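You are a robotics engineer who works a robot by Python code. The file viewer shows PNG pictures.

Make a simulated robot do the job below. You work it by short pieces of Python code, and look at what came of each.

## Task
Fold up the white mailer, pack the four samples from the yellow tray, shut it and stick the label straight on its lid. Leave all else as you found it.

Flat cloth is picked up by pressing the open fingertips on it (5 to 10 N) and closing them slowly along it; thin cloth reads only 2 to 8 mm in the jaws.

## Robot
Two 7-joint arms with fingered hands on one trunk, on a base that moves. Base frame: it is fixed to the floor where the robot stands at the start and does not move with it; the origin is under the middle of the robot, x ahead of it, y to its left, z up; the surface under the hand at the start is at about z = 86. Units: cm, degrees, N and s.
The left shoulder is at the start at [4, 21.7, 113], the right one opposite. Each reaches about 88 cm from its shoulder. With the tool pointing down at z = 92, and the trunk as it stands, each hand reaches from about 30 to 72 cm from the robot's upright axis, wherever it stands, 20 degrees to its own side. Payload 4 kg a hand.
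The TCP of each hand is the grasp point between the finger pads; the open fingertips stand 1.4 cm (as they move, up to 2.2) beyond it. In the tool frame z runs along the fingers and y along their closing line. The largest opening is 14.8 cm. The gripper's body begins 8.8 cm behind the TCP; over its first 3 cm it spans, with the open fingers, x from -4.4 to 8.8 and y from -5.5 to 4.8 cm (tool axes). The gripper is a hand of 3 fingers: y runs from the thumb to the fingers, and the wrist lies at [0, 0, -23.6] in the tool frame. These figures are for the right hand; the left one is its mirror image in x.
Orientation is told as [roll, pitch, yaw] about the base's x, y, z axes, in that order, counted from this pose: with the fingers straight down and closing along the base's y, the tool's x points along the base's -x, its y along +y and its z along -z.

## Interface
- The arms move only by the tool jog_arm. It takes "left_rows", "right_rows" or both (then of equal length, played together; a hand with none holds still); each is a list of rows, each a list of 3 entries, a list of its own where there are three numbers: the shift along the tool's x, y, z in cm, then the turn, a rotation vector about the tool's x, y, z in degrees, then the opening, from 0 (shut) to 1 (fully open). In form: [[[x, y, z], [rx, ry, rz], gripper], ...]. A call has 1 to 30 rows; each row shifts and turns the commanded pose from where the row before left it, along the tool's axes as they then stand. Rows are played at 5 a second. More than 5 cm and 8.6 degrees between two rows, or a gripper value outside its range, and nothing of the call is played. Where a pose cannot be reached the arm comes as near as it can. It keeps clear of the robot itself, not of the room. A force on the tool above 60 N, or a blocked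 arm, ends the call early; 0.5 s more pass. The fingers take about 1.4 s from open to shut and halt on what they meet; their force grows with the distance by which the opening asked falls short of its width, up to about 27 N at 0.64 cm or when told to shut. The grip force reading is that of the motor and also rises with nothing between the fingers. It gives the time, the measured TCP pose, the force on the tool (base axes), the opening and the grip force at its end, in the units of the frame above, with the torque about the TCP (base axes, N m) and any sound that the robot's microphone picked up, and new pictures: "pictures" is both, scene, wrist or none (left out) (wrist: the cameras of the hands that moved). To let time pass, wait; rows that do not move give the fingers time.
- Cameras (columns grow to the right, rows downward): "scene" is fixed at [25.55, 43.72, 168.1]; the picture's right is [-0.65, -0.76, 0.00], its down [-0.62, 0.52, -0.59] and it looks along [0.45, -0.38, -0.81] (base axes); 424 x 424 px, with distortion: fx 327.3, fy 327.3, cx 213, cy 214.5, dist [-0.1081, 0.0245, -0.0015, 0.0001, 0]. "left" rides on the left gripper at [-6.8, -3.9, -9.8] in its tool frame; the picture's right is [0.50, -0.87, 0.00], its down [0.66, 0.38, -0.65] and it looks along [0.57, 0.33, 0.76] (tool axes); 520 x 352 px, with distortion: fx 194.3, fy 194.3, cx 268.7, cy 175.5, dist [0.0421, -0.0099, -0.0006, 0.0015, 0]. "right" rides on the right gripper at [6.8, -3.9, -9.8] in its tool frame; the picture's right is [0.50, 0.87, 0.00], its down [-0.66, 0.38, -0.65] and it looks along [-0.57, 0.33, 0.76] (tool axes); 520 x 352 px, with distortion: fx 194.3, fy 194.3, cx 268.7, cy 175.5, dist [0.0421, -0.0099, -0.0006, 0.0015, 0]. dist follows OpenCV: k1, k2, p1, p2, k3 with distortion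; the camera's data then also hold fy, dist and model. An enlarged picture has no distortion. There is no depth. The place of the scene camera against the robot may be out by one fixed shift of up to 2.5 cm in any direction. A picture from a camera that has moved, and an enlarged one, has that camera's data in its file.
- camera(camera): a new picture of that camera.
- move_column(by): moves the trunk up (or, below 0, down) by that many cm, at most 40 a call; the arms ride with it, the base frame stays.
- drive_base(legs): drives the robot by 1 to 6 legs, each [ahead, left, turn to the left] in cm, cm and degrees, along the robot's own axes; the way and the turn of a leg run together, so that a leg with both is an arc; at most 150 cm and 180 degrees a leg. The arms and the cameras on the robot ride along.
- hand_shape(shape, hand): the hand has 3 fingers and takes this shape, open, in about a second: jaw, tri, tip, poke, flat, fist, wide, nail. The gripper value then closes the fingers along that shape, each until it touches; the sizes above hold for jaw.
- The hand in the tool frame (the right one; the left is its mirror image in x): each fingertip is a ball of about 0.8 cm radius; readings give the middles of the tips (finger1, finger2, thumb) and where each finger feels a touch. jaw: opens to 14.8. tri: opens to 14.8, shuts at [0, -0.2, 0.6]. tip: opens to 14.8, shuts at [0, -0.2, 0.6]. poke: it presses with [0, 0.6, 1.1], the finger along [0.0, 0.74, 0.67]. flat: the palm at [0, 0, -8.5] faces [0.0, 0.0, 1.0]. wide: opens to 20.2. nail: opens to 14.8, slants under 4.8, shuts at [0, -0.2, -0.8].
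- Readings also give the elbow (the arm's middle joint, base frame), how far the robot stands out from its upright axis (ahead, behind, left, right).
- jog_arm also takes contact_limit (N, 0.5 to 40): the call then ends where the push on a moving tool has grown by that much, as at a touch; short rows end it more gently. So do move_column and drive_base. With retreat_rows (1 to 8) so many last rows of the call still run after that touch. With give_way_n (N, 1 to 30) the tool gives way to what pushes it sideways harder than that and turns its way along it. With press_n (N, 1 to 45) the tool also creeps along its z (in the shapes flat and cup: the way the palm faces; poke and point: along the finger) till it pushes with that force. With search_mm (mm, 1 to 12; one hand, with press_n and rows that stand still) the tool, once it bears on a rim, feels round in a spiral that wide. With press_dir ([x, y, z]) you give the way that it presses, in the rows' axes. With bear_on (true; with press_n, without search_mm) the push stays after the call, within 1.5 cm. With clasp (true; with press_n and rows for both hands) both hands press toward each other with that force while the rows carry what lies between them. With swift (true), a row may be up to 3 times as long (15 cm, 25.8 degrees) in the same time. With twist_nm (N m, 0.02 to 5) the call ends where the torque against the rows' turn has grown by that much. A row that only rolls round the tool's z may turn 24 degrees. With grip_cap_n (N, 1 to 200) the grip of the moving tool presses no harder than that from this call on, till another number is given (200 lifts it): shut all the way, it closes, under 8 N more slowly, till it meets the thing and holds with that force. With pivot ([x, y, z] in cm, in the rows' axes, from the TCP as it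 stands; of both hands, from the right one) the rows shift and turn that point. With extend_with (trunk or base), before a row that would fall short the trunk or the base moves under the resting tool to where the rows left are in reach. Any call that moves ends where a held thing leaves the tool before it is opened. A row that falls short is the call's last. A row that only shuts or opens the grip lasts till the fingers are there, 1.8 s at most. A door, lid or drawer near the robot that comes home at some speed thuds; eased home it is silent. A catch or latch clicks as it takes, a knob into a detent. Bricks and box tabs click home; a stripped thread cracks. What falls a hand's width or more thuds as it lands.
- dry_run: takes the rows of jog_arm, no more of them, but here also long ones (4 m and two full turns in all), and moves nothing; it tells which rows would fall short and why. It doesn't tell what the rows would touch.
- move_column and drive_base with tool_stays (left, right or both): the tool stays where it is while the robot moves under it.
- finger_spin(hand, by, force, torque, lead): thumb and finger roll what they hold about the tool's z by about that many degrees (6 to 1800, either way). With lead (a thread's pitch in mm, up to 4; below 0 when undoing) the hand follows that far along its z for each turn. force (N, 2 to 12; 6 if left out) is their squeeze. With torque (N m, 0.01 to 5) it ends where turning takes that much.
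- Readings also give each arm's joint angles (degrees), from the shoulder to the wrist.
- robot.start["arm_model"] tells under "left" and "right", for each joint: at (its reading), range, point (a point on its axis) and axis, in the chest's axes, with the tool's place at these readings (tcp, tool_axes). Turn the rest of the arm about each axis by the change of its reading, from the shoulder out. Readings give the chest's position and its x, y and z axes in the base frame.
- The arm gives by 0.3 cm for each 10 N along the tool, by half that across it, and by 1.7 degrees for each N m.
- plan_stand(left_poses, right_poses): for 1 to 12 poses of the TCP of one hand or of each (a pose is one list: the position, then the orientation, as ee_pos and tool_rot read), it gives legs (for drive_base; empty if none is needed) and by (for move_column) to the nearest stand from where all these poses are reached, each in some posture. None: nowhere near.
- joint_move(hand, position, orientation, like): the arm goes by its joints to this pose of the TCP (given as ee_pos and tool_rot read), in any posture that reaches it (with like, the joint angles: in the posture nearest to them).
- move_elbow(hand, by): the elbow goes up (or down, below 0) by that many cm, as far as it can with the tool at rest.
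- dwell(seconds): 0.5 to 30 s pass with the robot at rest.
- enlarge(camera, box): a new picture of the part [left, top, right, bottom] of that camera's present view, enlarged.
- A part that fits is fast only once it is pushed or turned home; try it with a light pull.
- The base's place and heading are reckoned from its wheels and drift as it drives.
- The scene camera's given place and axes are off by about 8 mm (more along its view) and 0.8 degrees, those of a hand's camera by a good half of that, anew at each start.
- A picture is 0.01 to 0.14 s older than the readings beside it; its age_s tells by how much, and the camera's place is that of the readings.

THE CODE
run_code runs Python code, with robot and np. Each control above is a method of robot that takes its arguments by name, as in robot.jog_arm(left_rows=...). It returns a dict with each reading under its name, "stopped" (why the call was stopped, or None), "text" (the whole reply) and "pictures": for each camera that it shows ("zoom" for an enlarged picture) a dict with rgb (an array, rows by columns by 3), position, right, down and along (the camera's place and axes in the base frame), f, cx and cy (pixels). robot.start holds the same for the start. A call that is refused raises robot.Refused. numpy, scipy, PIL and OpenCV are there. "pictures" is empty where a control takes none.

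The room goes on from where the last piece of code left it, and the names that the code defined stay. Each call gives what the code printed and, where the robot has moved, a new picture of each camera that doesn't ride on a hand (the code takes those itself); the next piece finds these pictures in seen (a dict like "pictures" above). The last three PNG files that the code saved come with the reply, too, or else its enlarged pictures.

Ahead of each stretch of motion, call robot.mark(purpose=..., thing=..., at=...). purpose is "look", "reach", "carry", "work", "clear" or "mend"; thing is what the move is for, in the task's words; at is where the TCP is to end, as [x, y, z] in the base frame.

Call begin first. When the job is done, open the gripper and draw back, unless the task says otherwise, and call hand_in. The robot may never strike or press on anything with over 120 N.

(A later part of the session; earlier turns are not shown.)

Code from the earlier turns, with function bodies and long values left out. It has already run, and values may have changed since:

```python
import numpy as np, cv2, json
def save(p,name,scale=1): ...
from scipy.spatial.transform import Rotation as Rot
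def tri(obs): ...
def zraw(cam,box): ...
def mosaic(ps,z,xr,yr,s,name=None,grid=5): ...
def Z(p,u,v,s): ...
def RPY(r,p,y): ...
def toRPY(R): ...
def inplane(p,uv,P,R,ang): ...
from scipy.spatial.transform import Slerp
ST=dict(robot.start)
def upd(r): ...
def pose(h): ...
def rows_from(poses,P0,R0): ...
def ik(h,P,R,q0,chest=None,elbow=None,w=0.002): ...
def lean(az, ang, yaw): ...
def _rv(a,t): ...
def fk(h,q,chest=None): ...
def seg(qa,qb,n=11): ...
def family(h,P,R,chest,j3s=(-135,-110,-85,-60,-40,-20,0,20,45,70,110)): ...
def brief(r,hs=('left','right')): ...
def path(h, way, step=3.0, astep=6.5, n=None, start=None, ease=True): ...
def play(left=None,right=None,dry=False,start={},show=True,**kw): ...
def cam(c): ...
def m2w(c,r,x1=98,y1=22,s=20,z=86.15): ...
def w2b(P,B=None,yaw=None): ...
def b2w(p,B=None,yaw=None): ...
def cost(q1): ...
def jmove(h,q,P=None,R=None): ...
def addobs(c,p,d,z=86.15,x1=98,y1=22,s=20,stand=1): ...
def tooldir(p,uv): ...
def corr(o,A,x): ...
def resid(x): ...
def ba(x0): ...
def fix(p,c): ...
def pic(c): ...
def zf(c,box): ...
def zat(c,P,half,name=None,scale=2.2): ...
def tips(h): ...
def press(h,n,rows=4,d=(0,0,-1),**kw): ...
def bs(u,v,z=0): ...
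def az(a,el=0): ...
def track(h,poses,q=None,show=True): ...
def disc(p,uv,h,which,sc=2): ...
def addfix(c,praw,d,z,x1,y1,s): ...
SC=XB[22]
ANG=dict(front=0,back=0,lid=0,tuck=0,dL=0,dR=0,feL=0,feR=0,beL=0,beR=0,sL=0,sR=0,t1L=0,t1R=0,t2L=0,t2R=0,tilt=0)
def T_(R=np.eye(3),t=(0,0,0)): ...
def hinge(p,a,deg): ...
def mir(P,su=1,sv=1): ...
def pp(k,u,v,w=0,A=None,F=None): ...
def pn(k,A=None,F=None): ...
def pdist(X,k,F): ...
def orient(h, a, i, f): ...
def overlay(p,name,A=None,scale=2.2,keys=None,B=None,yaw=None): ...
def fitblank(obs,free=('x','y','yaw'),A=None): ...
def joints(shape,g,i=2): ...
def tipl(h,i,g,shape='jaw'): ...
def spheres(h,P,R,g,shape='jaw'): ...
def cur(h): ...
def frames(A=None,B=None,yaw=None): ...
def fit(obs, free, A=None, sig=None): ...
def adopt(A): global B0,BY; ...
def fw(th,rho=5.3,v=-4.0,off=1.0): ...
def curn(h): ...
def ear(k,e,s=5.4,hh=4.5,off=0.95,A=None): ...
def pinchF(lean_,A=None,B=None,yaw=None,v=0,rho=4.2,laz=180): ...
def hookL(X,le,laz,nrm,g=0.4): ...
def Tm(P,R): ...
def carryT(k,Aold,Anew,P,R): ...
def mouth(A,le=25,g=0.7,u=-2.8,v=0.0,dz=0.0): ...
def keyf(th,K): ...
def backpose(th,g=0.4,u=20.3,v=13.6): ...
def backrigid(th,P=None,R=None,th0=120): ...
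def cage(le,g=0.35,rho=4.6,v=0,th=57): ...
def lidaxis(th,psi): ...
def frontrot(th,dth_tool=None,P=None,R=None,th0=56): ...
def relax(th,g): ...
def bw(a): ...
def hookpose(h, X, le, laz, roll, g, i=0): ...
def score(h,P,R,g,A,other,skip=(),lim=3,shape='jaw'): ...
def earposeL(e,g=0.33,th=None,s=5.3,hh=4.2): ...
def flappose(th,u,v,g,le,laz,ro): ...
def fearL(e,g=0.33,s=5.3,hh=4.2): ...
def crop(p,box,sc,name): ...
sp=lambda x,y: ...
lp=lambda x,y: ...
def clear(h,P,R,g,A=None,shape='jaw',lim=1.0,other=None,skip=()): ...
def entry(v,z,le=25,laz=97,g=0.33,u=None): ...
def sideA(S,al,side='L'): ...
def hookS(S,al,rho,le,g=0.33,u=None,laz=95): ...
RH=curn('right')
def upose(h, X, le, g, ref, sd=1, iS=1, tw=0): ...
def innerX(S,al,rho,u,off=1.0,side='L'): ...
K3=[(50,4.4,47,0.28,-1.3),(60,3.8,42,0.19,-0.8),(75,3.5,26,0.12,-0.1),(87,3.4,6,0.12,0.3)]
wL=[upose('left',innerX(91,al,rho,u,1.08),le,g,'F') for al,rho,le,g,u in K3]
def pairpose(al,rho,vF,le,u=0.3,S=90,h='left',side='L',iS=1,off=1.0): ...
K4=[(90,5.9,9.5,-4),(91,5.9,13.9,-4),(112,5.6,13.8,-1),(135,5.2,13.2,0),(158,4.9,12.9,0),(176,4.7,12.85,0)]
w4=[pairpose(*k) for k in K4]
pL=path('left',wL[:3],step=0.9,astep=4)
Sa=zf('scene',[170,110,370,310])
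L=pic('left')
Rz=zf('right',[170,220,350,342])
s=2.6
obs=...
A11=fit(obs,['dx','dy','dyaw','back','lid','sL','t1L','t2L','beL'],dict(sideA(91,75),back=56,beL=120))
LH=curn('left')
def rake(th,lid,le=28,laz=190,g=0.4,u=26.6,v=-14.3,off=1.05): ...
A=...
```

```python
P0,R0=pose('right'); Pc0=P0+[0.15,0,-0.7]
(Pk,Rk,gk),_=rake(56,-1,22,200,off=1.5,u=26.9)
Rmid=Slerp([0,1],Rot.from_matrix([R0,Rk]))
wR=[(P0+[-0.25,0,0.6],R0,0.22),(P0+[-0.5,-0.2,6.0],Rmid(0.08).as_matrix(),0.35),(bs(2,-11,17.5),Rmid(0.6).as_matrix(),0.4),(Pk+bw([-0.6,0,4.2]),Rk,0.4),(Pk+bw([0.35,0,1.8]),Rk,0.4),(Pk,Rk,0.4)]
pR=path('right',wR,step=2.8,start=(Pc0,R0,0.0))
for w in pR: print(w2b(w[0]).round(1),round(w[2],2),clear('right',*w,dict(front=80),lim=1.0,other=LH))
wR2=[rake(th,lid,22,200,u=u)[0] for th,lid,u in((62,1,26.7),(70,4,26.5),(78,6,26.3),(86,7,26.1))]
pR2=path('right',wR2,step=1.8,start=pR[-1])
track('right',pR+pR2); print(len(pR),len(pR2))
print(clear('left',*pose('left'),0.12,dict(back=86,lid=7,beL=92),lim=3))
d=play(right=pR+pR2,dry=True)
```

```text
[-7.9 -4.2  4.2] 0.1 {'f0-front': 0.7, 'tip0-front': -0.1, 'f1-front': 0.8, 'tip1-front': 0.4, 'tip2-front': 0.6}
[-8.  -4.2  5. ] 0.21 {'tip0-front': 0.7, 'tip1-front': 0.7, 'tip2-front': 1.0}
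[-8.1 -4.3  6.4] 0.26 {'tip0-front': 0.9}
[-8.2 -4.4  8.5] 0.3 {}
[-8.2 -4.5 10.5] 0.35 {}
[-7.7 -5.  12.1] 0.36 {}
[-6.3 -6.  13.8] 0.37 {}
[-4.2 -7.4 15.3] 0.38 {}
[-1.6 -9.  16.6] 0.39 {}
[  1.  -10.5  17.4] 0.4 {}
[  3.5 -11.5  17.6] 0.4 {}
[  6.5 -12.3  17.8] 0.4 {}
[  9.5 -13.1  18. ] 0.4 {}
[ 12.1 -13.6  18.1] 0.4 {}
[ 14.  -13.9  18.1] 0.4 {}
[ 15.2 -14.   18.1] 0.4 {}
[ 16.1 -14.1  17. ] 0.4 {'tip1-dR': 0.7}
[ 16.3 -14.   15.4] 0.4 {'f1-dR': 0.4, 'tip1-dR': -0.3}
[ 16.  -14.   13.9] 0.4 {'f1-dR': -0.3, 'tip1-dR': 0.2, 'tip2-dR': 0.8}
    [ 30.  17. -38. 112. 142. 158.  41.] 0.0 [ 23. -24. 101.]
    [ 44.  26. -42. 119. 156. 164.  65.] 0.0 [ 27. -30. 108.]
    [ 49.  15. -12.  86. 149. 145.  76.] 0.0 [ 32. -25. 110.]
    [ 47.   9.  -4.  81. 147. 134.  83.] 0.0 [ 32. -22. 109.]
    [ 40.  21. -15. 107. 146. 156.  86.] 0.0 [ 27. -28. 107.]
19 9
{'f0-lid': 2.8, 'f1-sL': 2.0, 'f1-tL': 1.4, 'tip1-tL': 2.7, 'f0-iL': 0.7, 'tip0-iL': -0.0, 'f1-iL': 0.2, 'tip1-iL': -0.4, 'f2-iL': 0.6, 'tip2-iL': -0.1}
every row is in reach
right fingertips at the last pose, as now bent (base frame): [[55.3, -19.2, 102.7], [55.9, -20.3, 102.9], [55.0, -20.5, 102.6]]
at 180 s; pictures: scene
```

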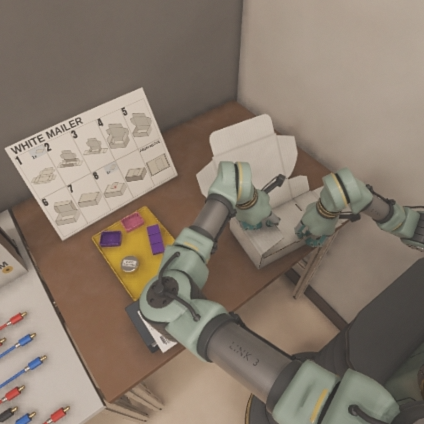

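```python
def Rr_(le,laz,faz,i=1,h='right'): return orient(h,bw(az(laz,90-le)),i,bw(az(faz)))
(Pk,Rk,gk),_=rake(56,-1,25,200,off=1.45,u=26.9)
wR=[(P0+[-0.25,0,0.6],R0,0.22),(P0+[-0.7,-0.1,3.2],Rr_(15,182,60),0.33),(P0+[-1.0,-0.4,6.5],Rr_(26,186,55),0.38),(bs(2,-11,17.0),Rr_(32,195,25),0.4),(Pk+bw([-0.2,0,4.6]),Rk,0.4),(Pk+bw([1.35,0,2.2]),Rk,0.4),(Pk+bw([0.3,0,0]),Rk,0.4)]
pR=path('right',wR,step=2.8,start=(Pc0,R0,0.0))
for w in pR: print(w2b(w[0]).round(1),round(w[2],2),clear('right',*w,dict(front=80),lim=0.9,other=LH))
wR2=[rake(th,lid,le,200,u=u)[0] for th,lid,u,le in((62,1,26.7,25),(70,4,26.5,26),(78,6,26.3,28),(86,7,26.1,30))]
pR2=path('right',wR2,step=1.8,start=pR[-1])
o=track('right',pR+pR2); print(len(pR),len(pR2),max(q[5] for q,e in o),min(fk('right',q)[2][3][1] for q,e in o))
d=play(right=pR+pR2,dry=True)
```

```text
[-7.8 -4.2  4.2] 0.1 {'f0-front': 0.7, 'tip0-front': -0.1, 'f1-front': 0.9, 'tip1-front': 0.4, 'tip2-front': 0.6}
[-8.  -4.2  4.9] 0.21 {'tip0-front': 0.7, 'tip1-front': 0.7}
[-8.2 -4.3  6. ] 0.26 {}
[-8.4 -4.4  7.4] 0.32 {}
[-8.6 -4.5  8.8] 0.35 {}
[-8.7 -4.7 10.3] 0.37 {}
[-8.5 -5.  11.6] 0.38 {}
[-7.3 -5.9 13.1] 0.39 {}
[-5.2 -7.2 14.5] 0.39 {}
[-2.4 -8.8 15.7] 0.39 {}
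[  0.4 -10.2  16.6] 0.4 {}
[  3.  -11.2  17.2] 0.4 {}
[  5.7 -12.1  17.6] 0.4 {}
[  8.6 -12.8  17.9] 0.4 {}
[ 11.2 -13.4  18.2] 0.4 {}
[ 13.4 -13.8  18.3] 0.4 {}
[ 15.1 -14.   18.4] 0.4 {}
[ 16.3 -14.   18.1] 0.4 {}
[ 17.2 -14.   16.4] 0.4 {}
[ 17.1 -14.   15.1] 0.4 {'tip1-dR': 0.5, 'tip2-dR': 0.4}
[ 16.3 -14.   13.8] 0.4 {'f1-dR': -0.1, 'tip1-dR': 0.3, 'tip2-dR': 0.3}
    [ 30.  17. -38. 112. 142. 158.  41.] 0.0 [ 23. -24. 101.]
    [ 30.  23. -38. 133. 130. 163.  54.] 0.0 [ 22. -27. 102.]
    [ 43.   7.  -1.  96. 134. 146.  64.] 0.0 [ 30. -20. 106.]
    [ 47.   0.  10.  80. 136. 129.  74.] 0.0 [ 32. -17. 108.]
    [ 33.   9.  -0. 113. 132. 155.  72.] 0.0 [ 25. -21. 102.]
21 9 163.4540972095393 -27.469771780682702
every row is in reach
right fingertips at the last pose, as now bent (base frame): [[55.5, -19.1, 102.3], [56.0, -20.2, 102.6], [55.2, -20.4, 102.1]]
at 180 s; pictures: scene
```

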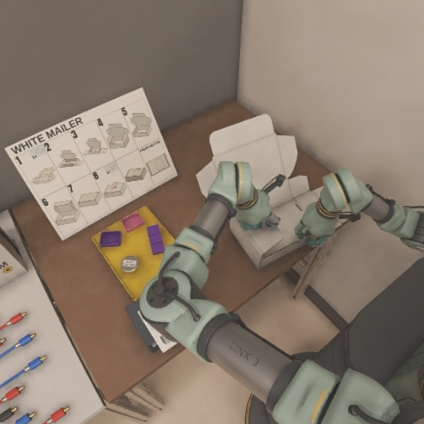

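```python
pRa=path('right',wR[:5],step=2.8,start=(Pc0,R0,0.0))
robot.mark(purpose='reach',thing='white mailer (lid, to stand the back wall upright)',at=pRa[-1][0].round(1).tolist())
r=play(right=pRa,start={'right':(Pc0,R0)}); print(pRa[-1][0],ST['left_ft_force'],ST['left_touch'])
A=dict(front=76)
Sa=zf('scene',[170,110,370,310]); overlay(Sa,'o1.png',A,2.6)
L=pic('left'); overlay(L,'o2.png',A,2.2)
Rr=pic('right'); overlay(Rr,'o3.png',A,2.2)
```

```text
t 184.9 stopped: None
  right [65.65, -22.3, 104.71] [19.6, -15.1, -45.7] F [-0.9, -0.2, -0.6] gap 5.71 grip 0.2 q [49.9, 5.1, 2.9, 83.1, 135.3, 140.5, 72.7] elbow [33.53, -19.55, 109.57]
  > left_touch: [-, [1.5, 0.57, 1.5], -]
  > right joints allow a turn about the tool's z of: [120.0, -270.0]
  > stops so far: 1
[ 65.79 -22.25 104.57] [-0.1, -0.2, 5.0] [None, [1.5, 0.57, 1.5], None]
at 185 s; pictures: scene, o1.png, o2.png, o3.png
```

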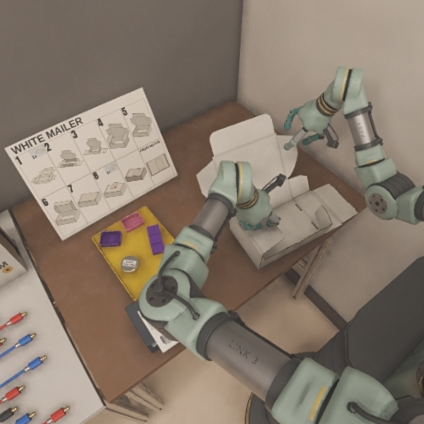

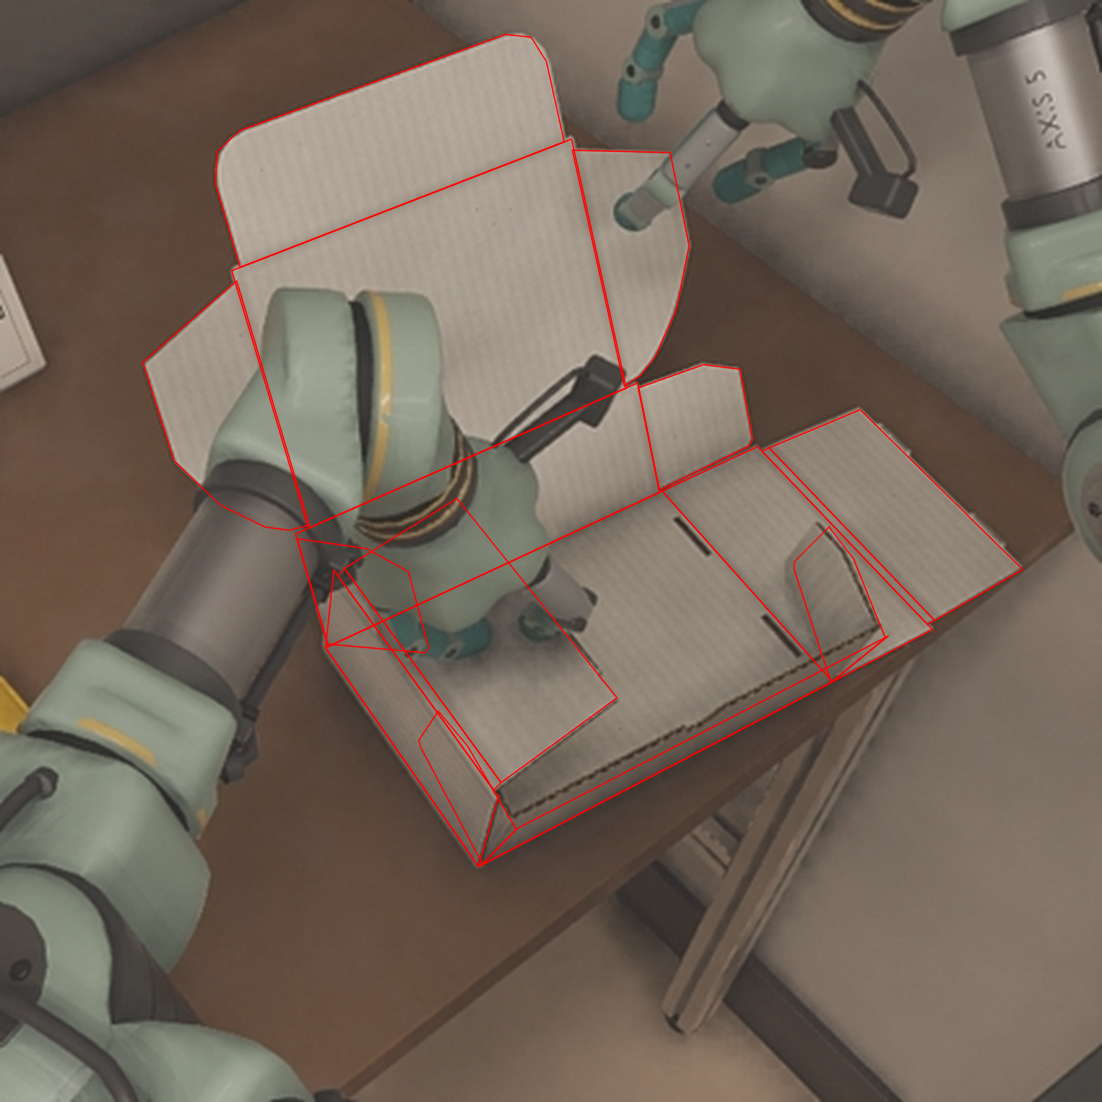

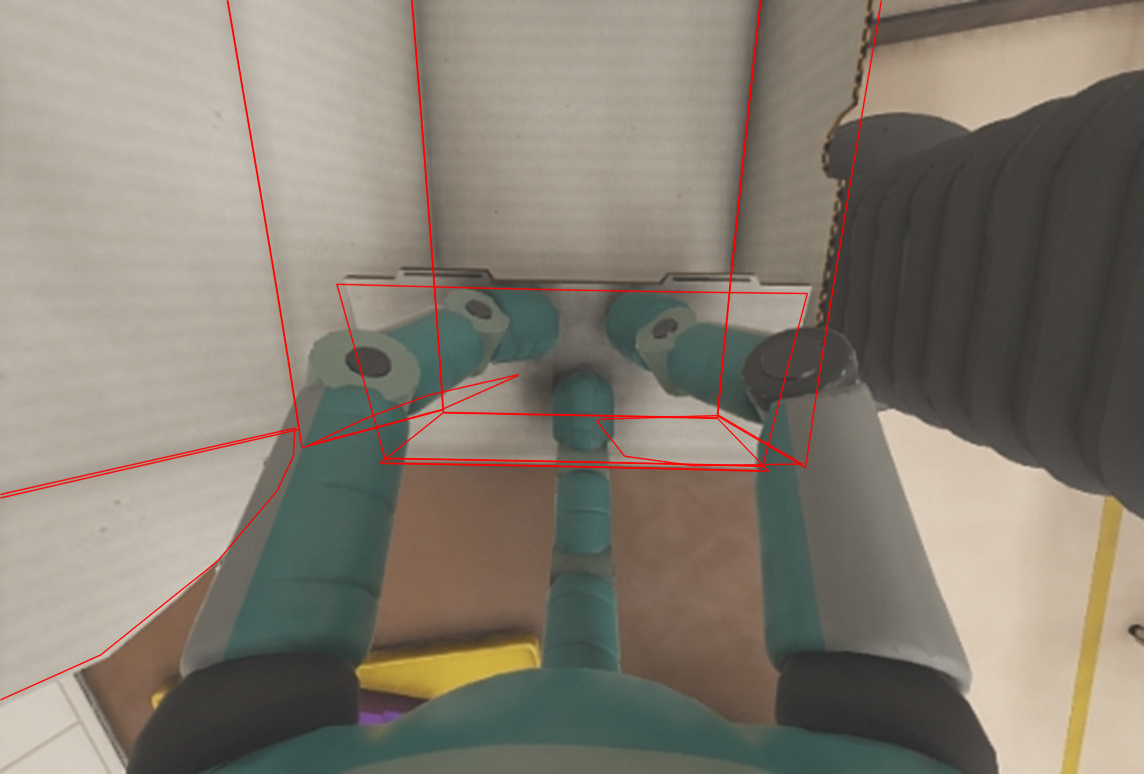

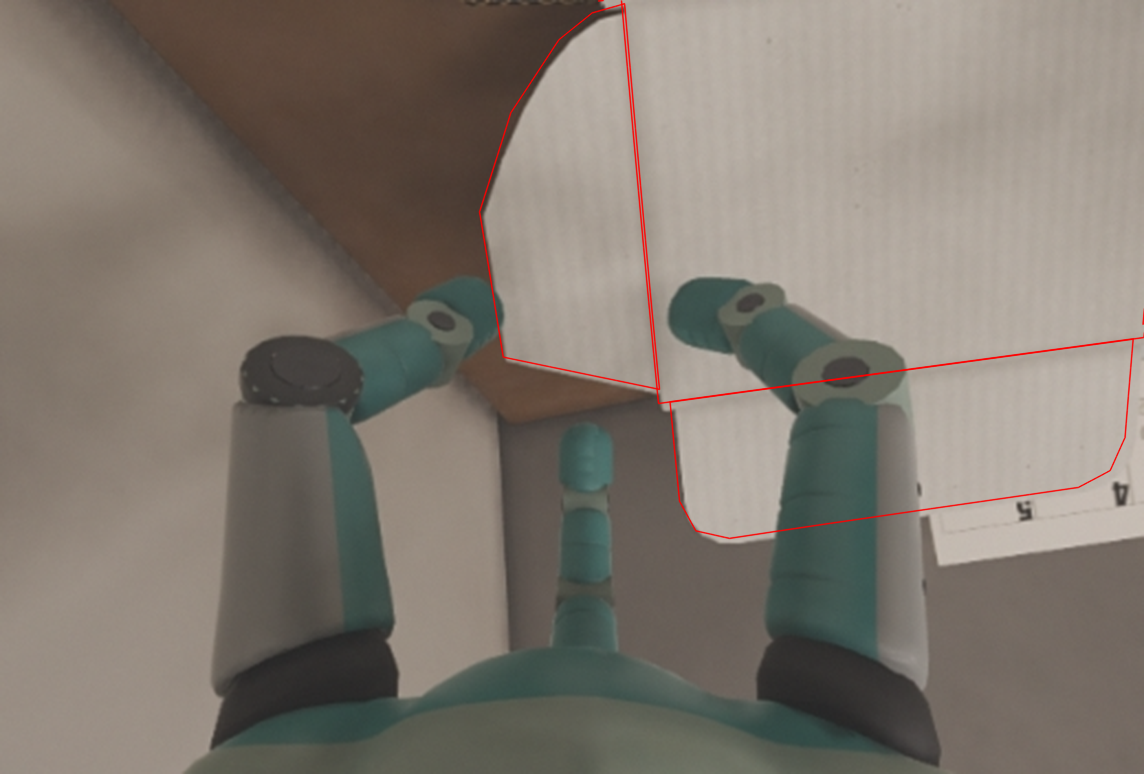

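```python
pR=path('right',wR[5:]+wR2,step=1.7)
d=play(right=pR,dry=True)
if 'every row' in d['text']:
    robot.mark(purpose='work',thing='white mailer (stand the back wall upright so that its ear drops under the strip)',at=pR[-1][0].round(1).tolist())
    r=play(right=pR); print(ST['left_ft_force'],ST['left_touch'])
    A=dict(front=81,back=86,lid=7,beL=92)
    Sa=zf('scene',[170,110,370,310]); overlay(Sa,'o1.png',A,2.6)
    L=pic('left'); overlay(L,'o2.png',A,2.2)
    Rr=pic('right'); overlay(Rr,'o3.png',A,2.2)
```

```text
every row is in reach
right fingertips at the last pose, as now bent (base frame): [[54.7, -16.3, 102.4], [58.7, -20.9, 104.3], [53.5, -22.5, 101.2]]
t 188.3 stopped: None
  right [55.33, -19.92, 103.28] [24.8, -17.5, -48.6] F [1.4, -0.4, -0.7] gap 5.78 grip 0.0 q [32.9, 11.8, -2.2, 114.8, 133.5, 156.6, 74.4] elbow [25.55, -22.98, 102.66]
  > left_touch: [-, [1.6, 0.43, 1.59], -]
  > right_touch: [-, [-2.67, 1.59, 0.23], -]
  > right joints allow a turn about the tool's z of: [110.0, -280.0]
  > stops so far: 1
[1.0, 1.0, 3.8] [None, [1.6, 0.43, 1.59], None]
at 188 s; pictures: scene, o1.png, o2.png, o3.png
```

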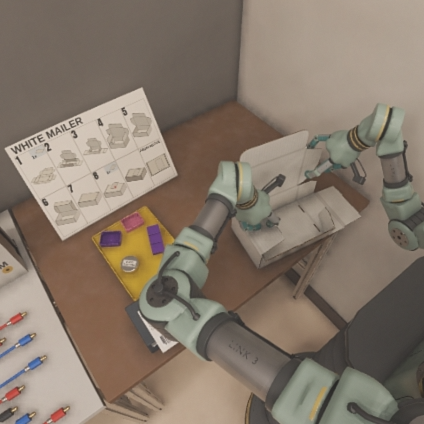

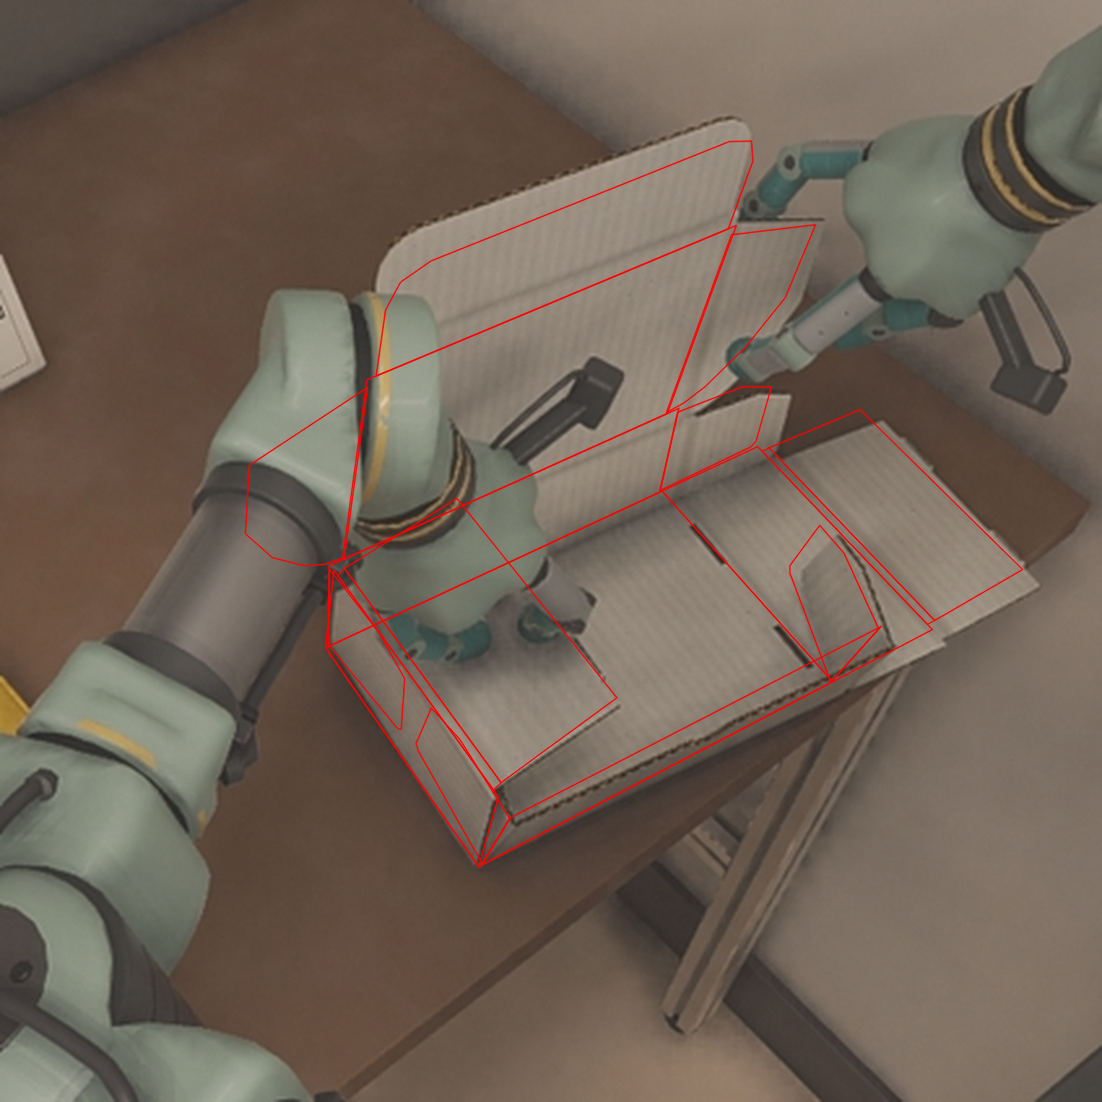

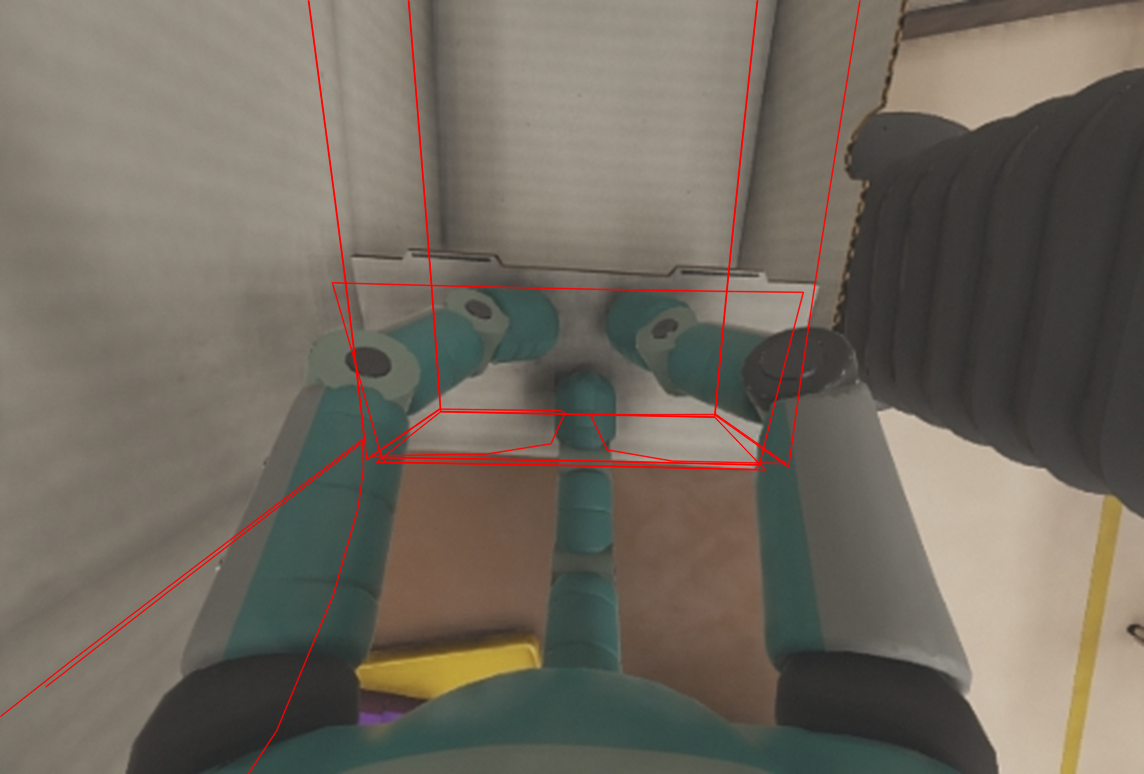

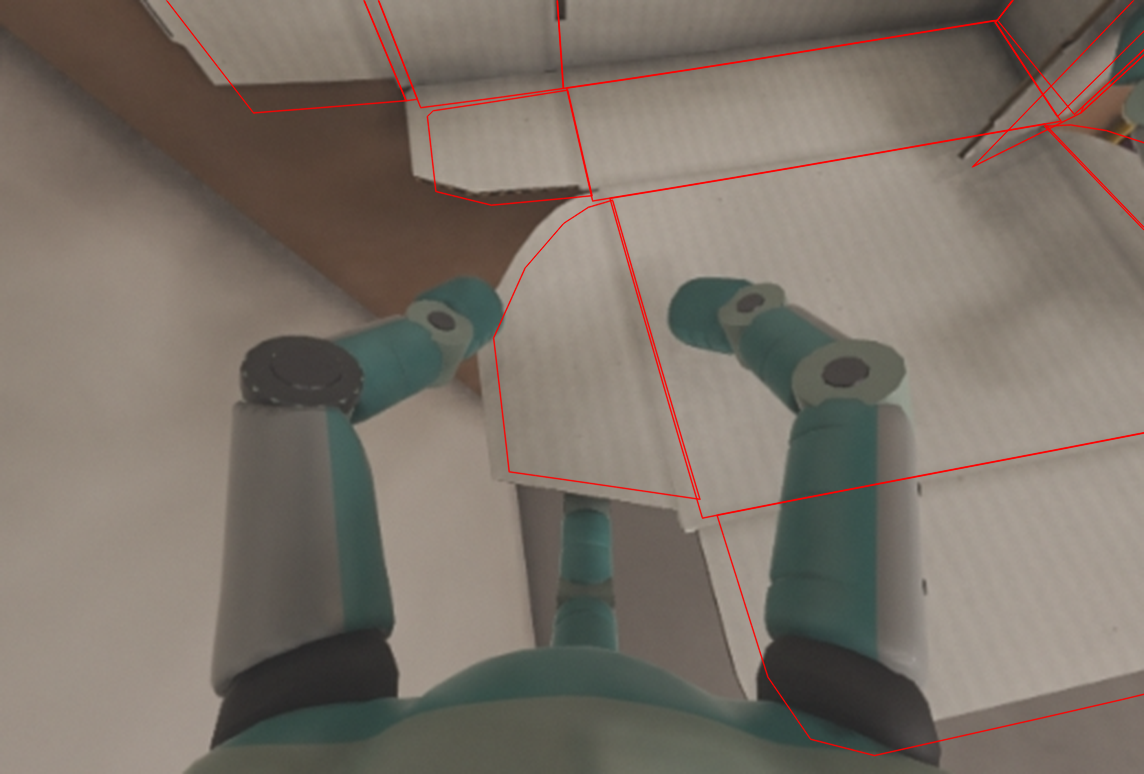

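```python
s=2.6
obs=[(Sa,s,'base',(4.06,-11.25),(707,544)),(Sa,s,'base',(-4.06,-11.25),(793,646)),(Sa,s,'iR',(7.1,-26.65),(881,420)),(Sa,s,'iR',(-7.1,-26.65),(1040,585)),(Sa,s,'beR',(13.03,-18.82),(790,394)),(Sa,s,'dR',(27.02,-16.95),(824,219)),
(L,2.2,'iL',(7.1,26.65),(351,256)),(L,2.2,'iL',(-7.1,26.65),(818,285)),(Sa,s,'iL',(-7.1,26.65),(619,706)),(Sa,s,'sL',(-7.8,19.1),(497,793)),
(Rr,2.2,'iR',(7.1,-26.65),(214,85)),(Rr,2.2,'beR',(13.03,-18.82),(414,177)),(Rr,2.2,'dR',(27.02,-16.95),(493,480)),(Rr,2.2,'iL',(7.1,26.65),(960,157)),(Sa,s,'front',(-14.8,11.67),(514,823)),(Sa,s,'front',(-14.8,-11.67),(893,648))]
A12=fit(obs,['dx','dy','dyaw','back','lid','sL','t1L','t2L','front'],dict(sideA(91,72),back=83,lid=3,front=81))
Rz=zf('right',[400,0,520,81]); overlay(Rz,'o1.png',dict(A12,beL=92),2.2,keys=['back','beL','sL','iL','base']); save(Rz,'o2.png',2.2)
```

```text
{'dx': (-0.5, 0.0), 'dy': (-0.22, 0.0), 'dyaw': (-2.06, 0.1), 'back': (84.32, 1.1), 'lid': (4.07, 1.7), 'sL': (91.17, 0.8), 't1L': (43.03, 20.8), 't2L': (30.21, 21.4), 'front': (77.77, 0.7)} max err 0.27
at 188 s; pictures: o1.png, o2.png
```

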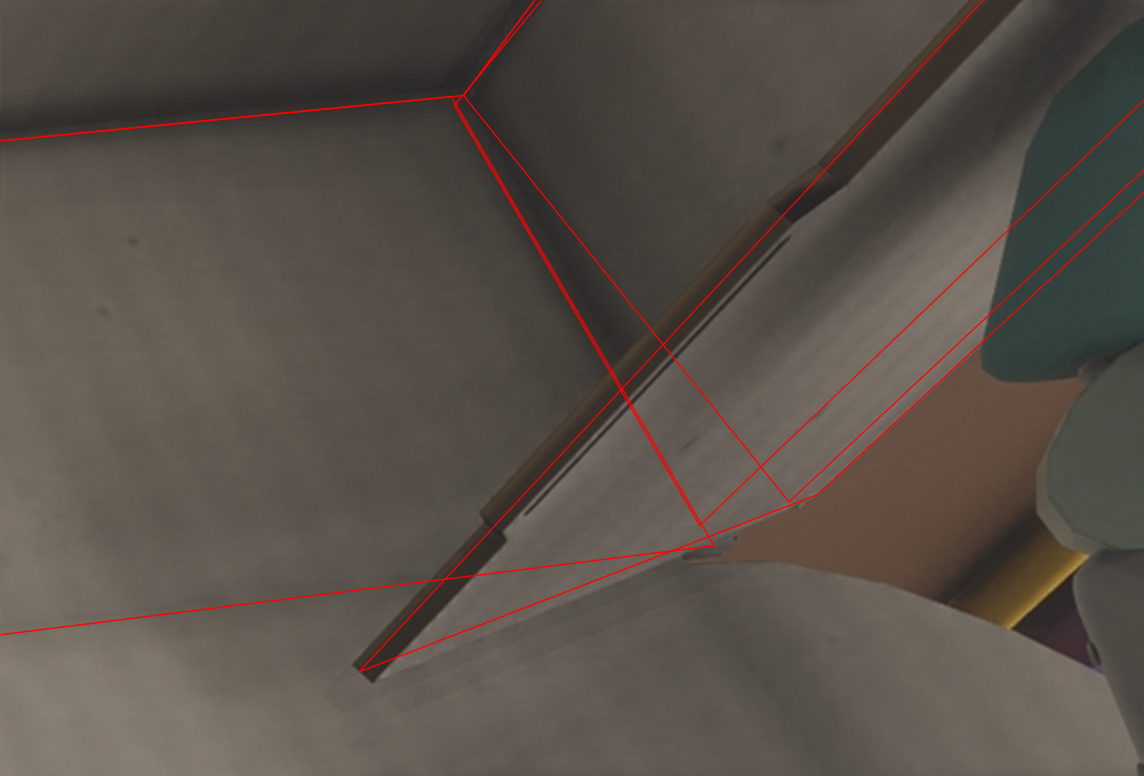

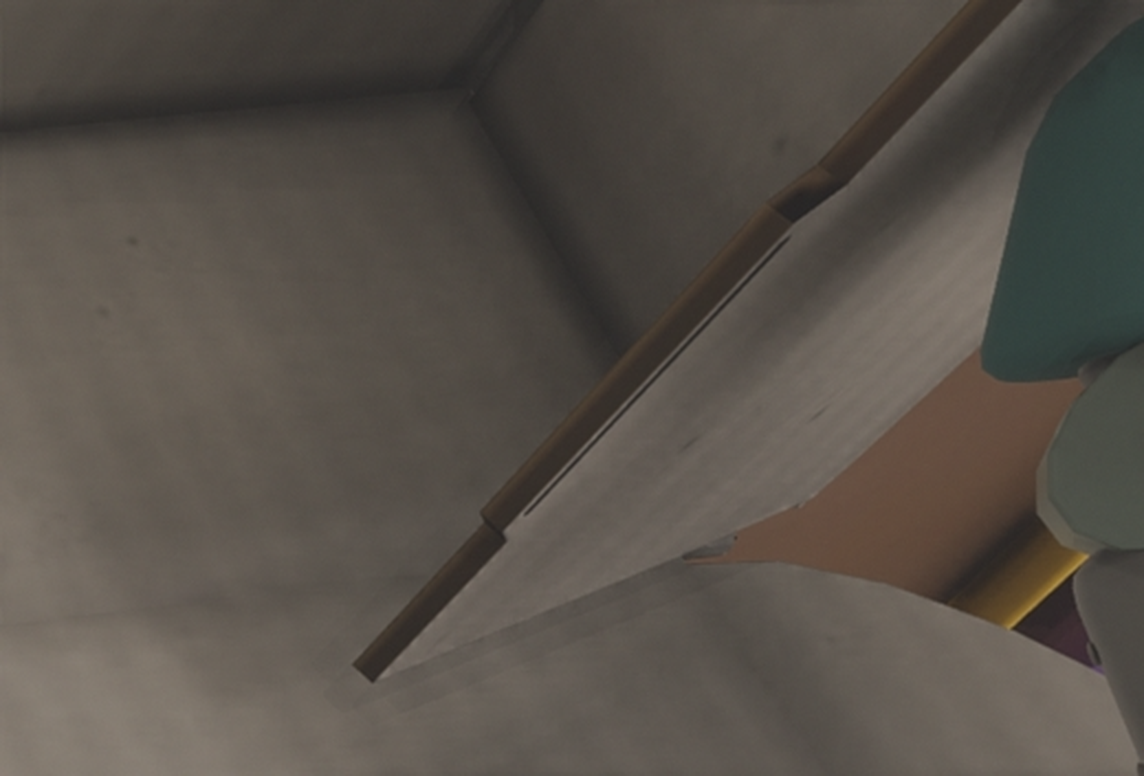

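```python
adopt(dict(A12,beL=91,feL=91))
RH=curn('right')
print(w2b(tips('left')).round(1))
wL=[upose('left',innerX(91,86,3.3,0.4,1.08),8,0.12,'F')]
K4=[(90,5.85,9.3,-3),(91,5.85,13.6,-4),(103,5.7,13.7,-2),(114,5.6,13.4,0)]
wL+=[pairpose(*k) for k in K4]
pL=path('left',wL,step=0.9,astep=4.5)
for w in pL: print(w2b(w[0]+w[1]@tipl('left',1,w[2])).round(1),w2b(w[0]+w[1]@tipl('left',0,w[2])).round(1),round(w[2],2),{k:v for k,v in clear('left',*w,sideA(90,90),lim=1.5,other=RH).items() if not k.endswith(('iL','tL','sL','eL'))})
d=play(left=pL,dry=True)
```

```text
B0 [52.59 -5.65 86.18] yaw -13.4
[[ 1.4  6.3 10.5]
 [-0.2  8.5  9.3]
 [-1.4  6.  10.5]]
[-0.   8.3  9.3] [ 1.6  6.1 10.3] 0.12 {}
[0.1 8.2 9.2] [ 1.6  5.9 10.1] 0.12 {}
[0.2 8.1 9.1] [1.7 5.7 9.9] 0.12 {}
[0.3 8.  9. ] [1.8 5.6 9.7] 0.12 {}
[0.4 7.9 8.9] [1.8 5.5 9.5] 0.12 {}
[0.4 8.  8.9] [1.9 5.5 9.2] 0.12 {}
[0.4 8.4 8.7] [2.1 5.4 8.9] 0.16 {}
[0.3 9.  8.7] [2.3 5.5 8.7] 0.21 {}
[ 0.3 10.4  8.9] [3.2 5.4 8.6] 0.34 {}
[ 0.3 12.7  9. ] [4.4 5.6 8.5] 0.53 {}
[ 0.3 13.5  8.8] [4.9 5.5 8.4] 0.61 {}
[ 0.3 13.5  8. ] [4.9 5.5 7.6] 0.61 {}
[ 0.3 13.5  7.3] [4.9 5.6 7. ] 0.61 {}
[ 0.3 13.4  6.7] [4.7 5.7 6.6] 0.59 {}
[ 0.3 13.3  6.2] [4.6 5.8 6.2] 0.57 {}
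every row is in reach
left fingertips at the last pose, as now bent (base frame): [[55.8, 1.1, 92.3], [54.9, 4.0, 92.3], [52.9, 1.8, 92.3]]
at 188 s; pictures: scene
```

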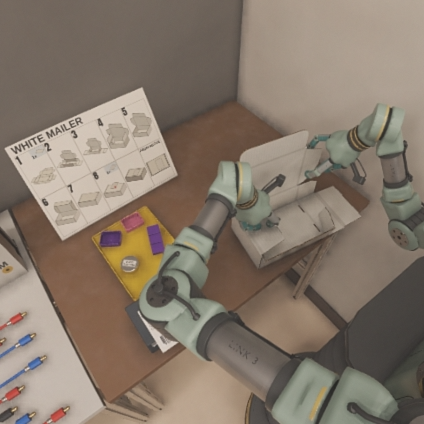

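```python
p1=path('left',[wL[0],pairpose(90,5.85,8.6,-3)],step=0.6,astep=4.5,ease=False)
p2=[pairpose(90+i*0.2,5.85,vF,-4) for i,vF in enumerate(np.linspace(9.5,13.7,6))]
p3=[pairpose(*k) for k in((94,5.8,13.7,-3.5),(101,5.7,13.7,-2),(108,5.65,13.7,-1),(113,5.6,13.35,0))]
pL=p1+p2+p3; print([round(w[2],2) for w in pL])
robot.mark(purpose='work',thing='white mailer (roll the left inner wall over)',at=pL[-1][0].round(1).tolist())
r=play(left=pL); print(ST['right_ft_force'],w2b(tips('left')).round(1))
A=sideA(90,113)
Sa=zf('scene',[170,110,370,310]); overlay(Sa,'o1.png',A,2.6)
L=pic('left'); overlay(L,'o2.png',A,2.2)
Rr=pic('right'); overlay(Rr,'o3.png',A,2.2)
```

```text
[np.float64(0.12), np.float64(0.12), np.float64(0.12), np.float64(0.12), np.float64(0.13), np.float64(0.15), np.float64(0.16), np.float64(0.24), np.float64(0.32), np.float64(0.39), np.float64(0.47), np.float64(0.55), np.float64(0.62), np.float64(0.62), np.float64(0.62), np.float64(0.61), np.float64(0.57)]
t 192.3 stopped: None
  left [54.9, 1.91, 93.78] [0.0, -0.9, -73.4] F [2.4, -1.1, 13.5] gap 9.23 grip 0.0 q [76.7, 7.3, -93.2, 74.7, -131.2, 97.0, -118.7] elbow [43.97, 27.84, 122.19]
  > left_touch: [[-4.93, 3.37, 1.42], -, [0.49, -5.99, 1.28]]
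  > right_touch: [-, [-2.71, 1.59, 0.17], -]
  > left joints allow a turn about the tool's z of: [60.0, -310.0]
  > stops so far: 1
[-0.2, -0.4, -1.1] [[ 5.5  5.   7.2]
 [ 0.5 12.9  6.9]
 [-4.3  5.2  7. ]]
at 192 s; pictures: scene, o1.png, o2.png, o3.png
```

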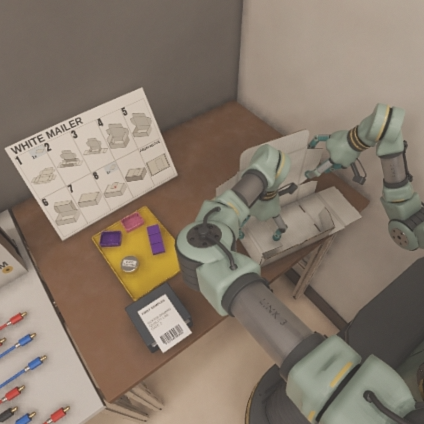

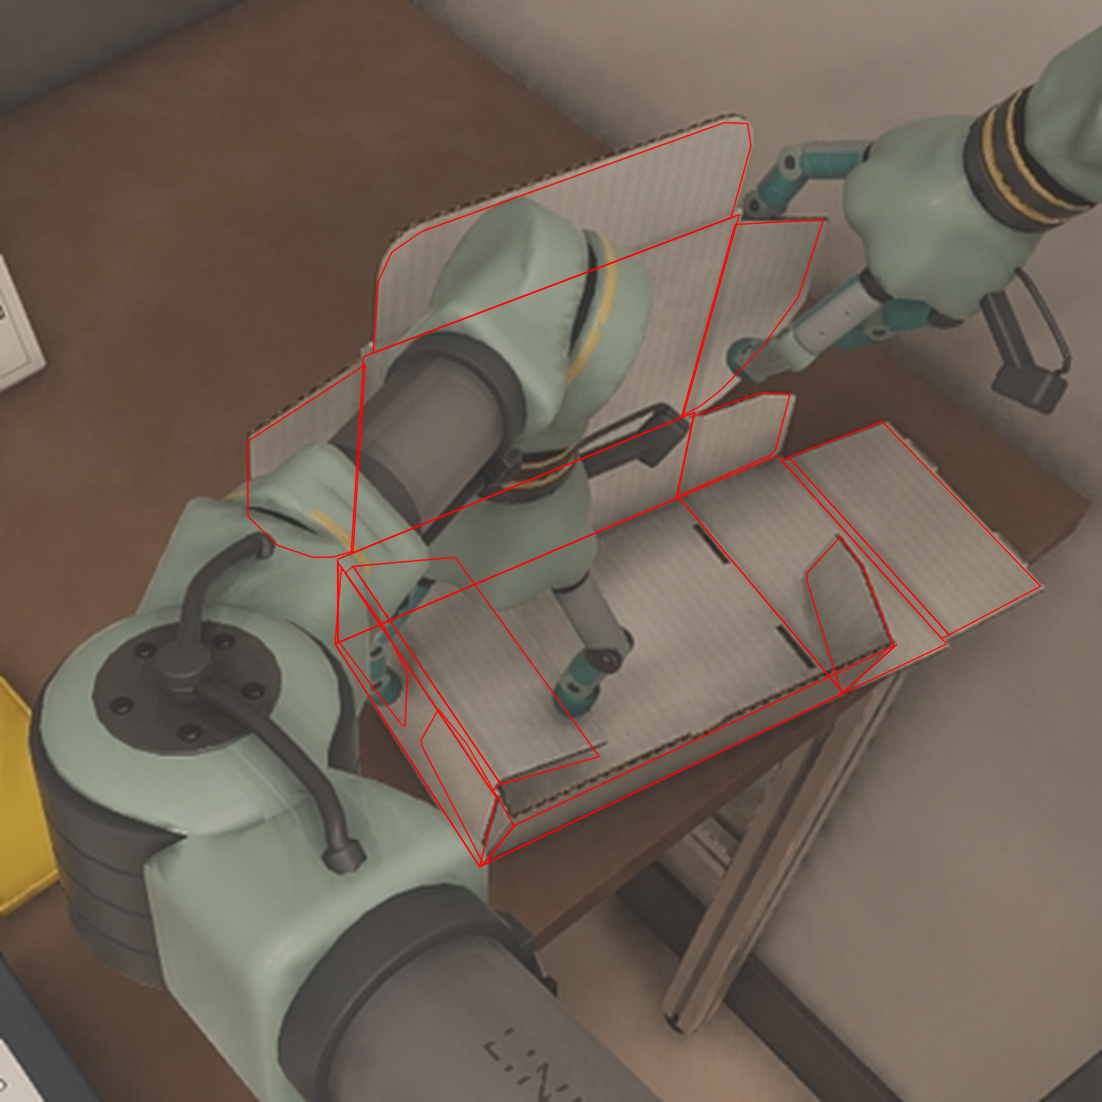

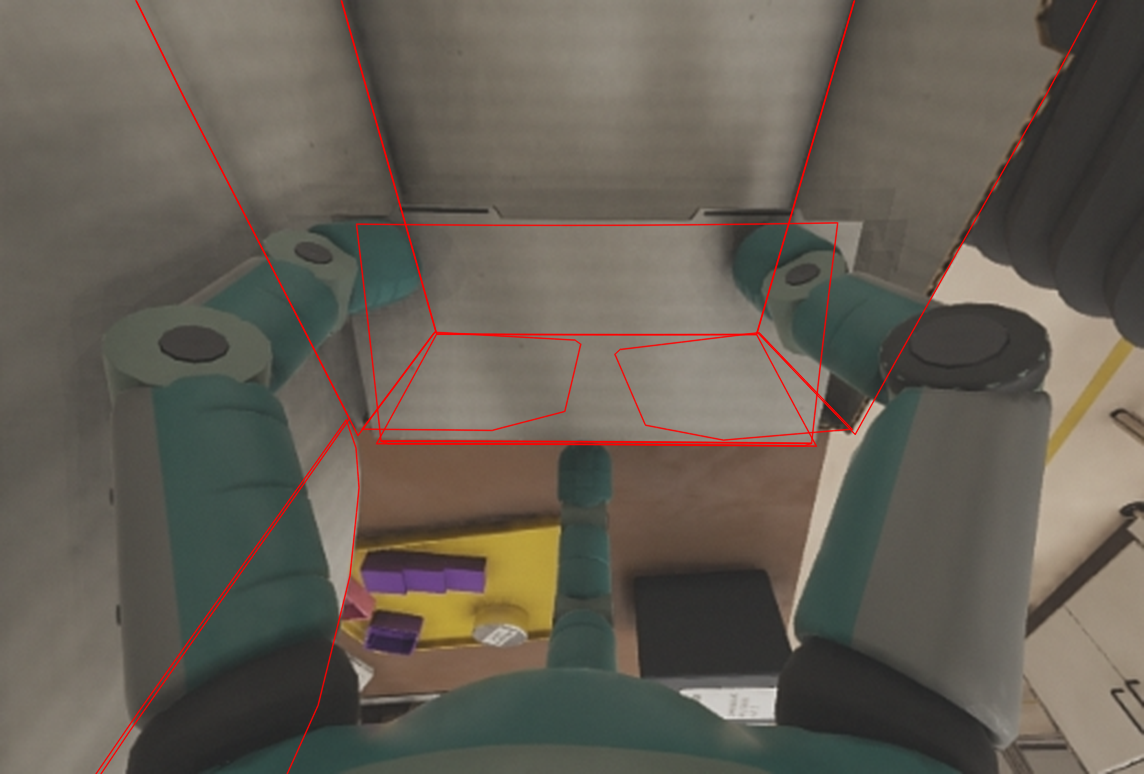

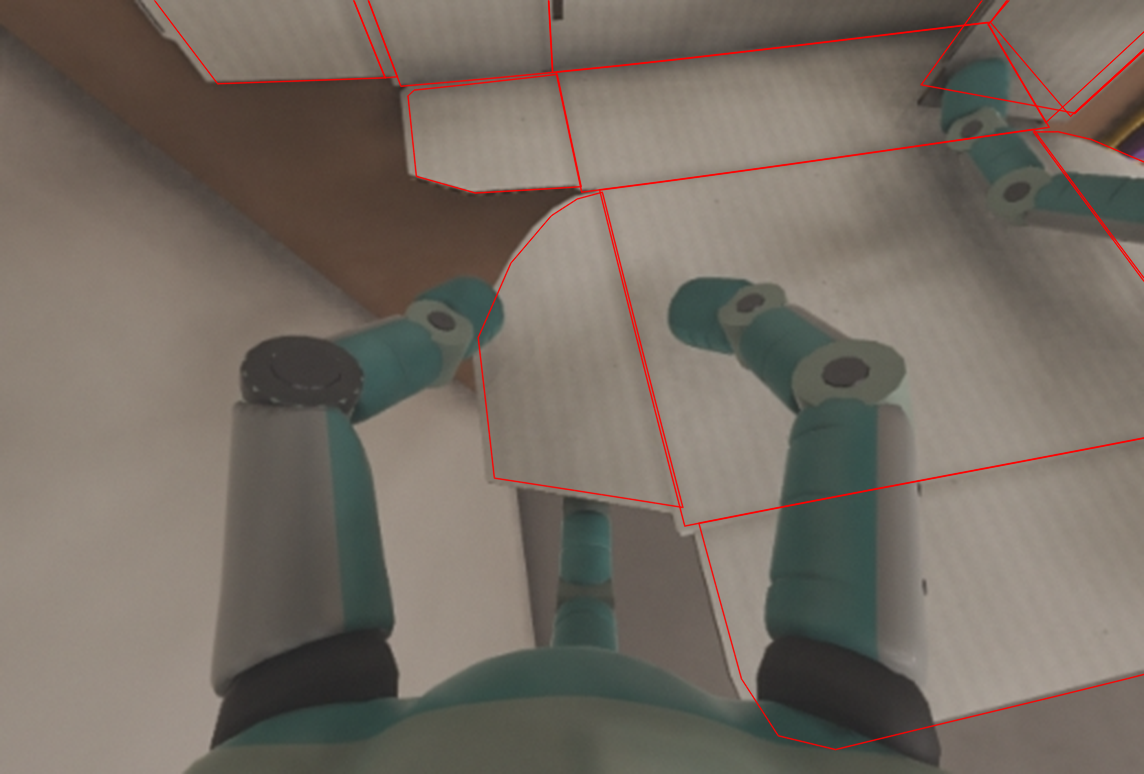

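```python
print(ST['left_torque'])
z1=zf('scene',[245,225,295,275]); save(z1,'o1.png',2.4)
z2=zf('left',[330,80,450,220]); save(z2,'o2.png',2.2)
z3=zf('left',[110,80,230,220]); save(z3,'o3.png',2.2)
```

```text
[-0.44, -0.25, -0.08]
at 192 s; pictures: o1.png, o2.png, o3.png
```

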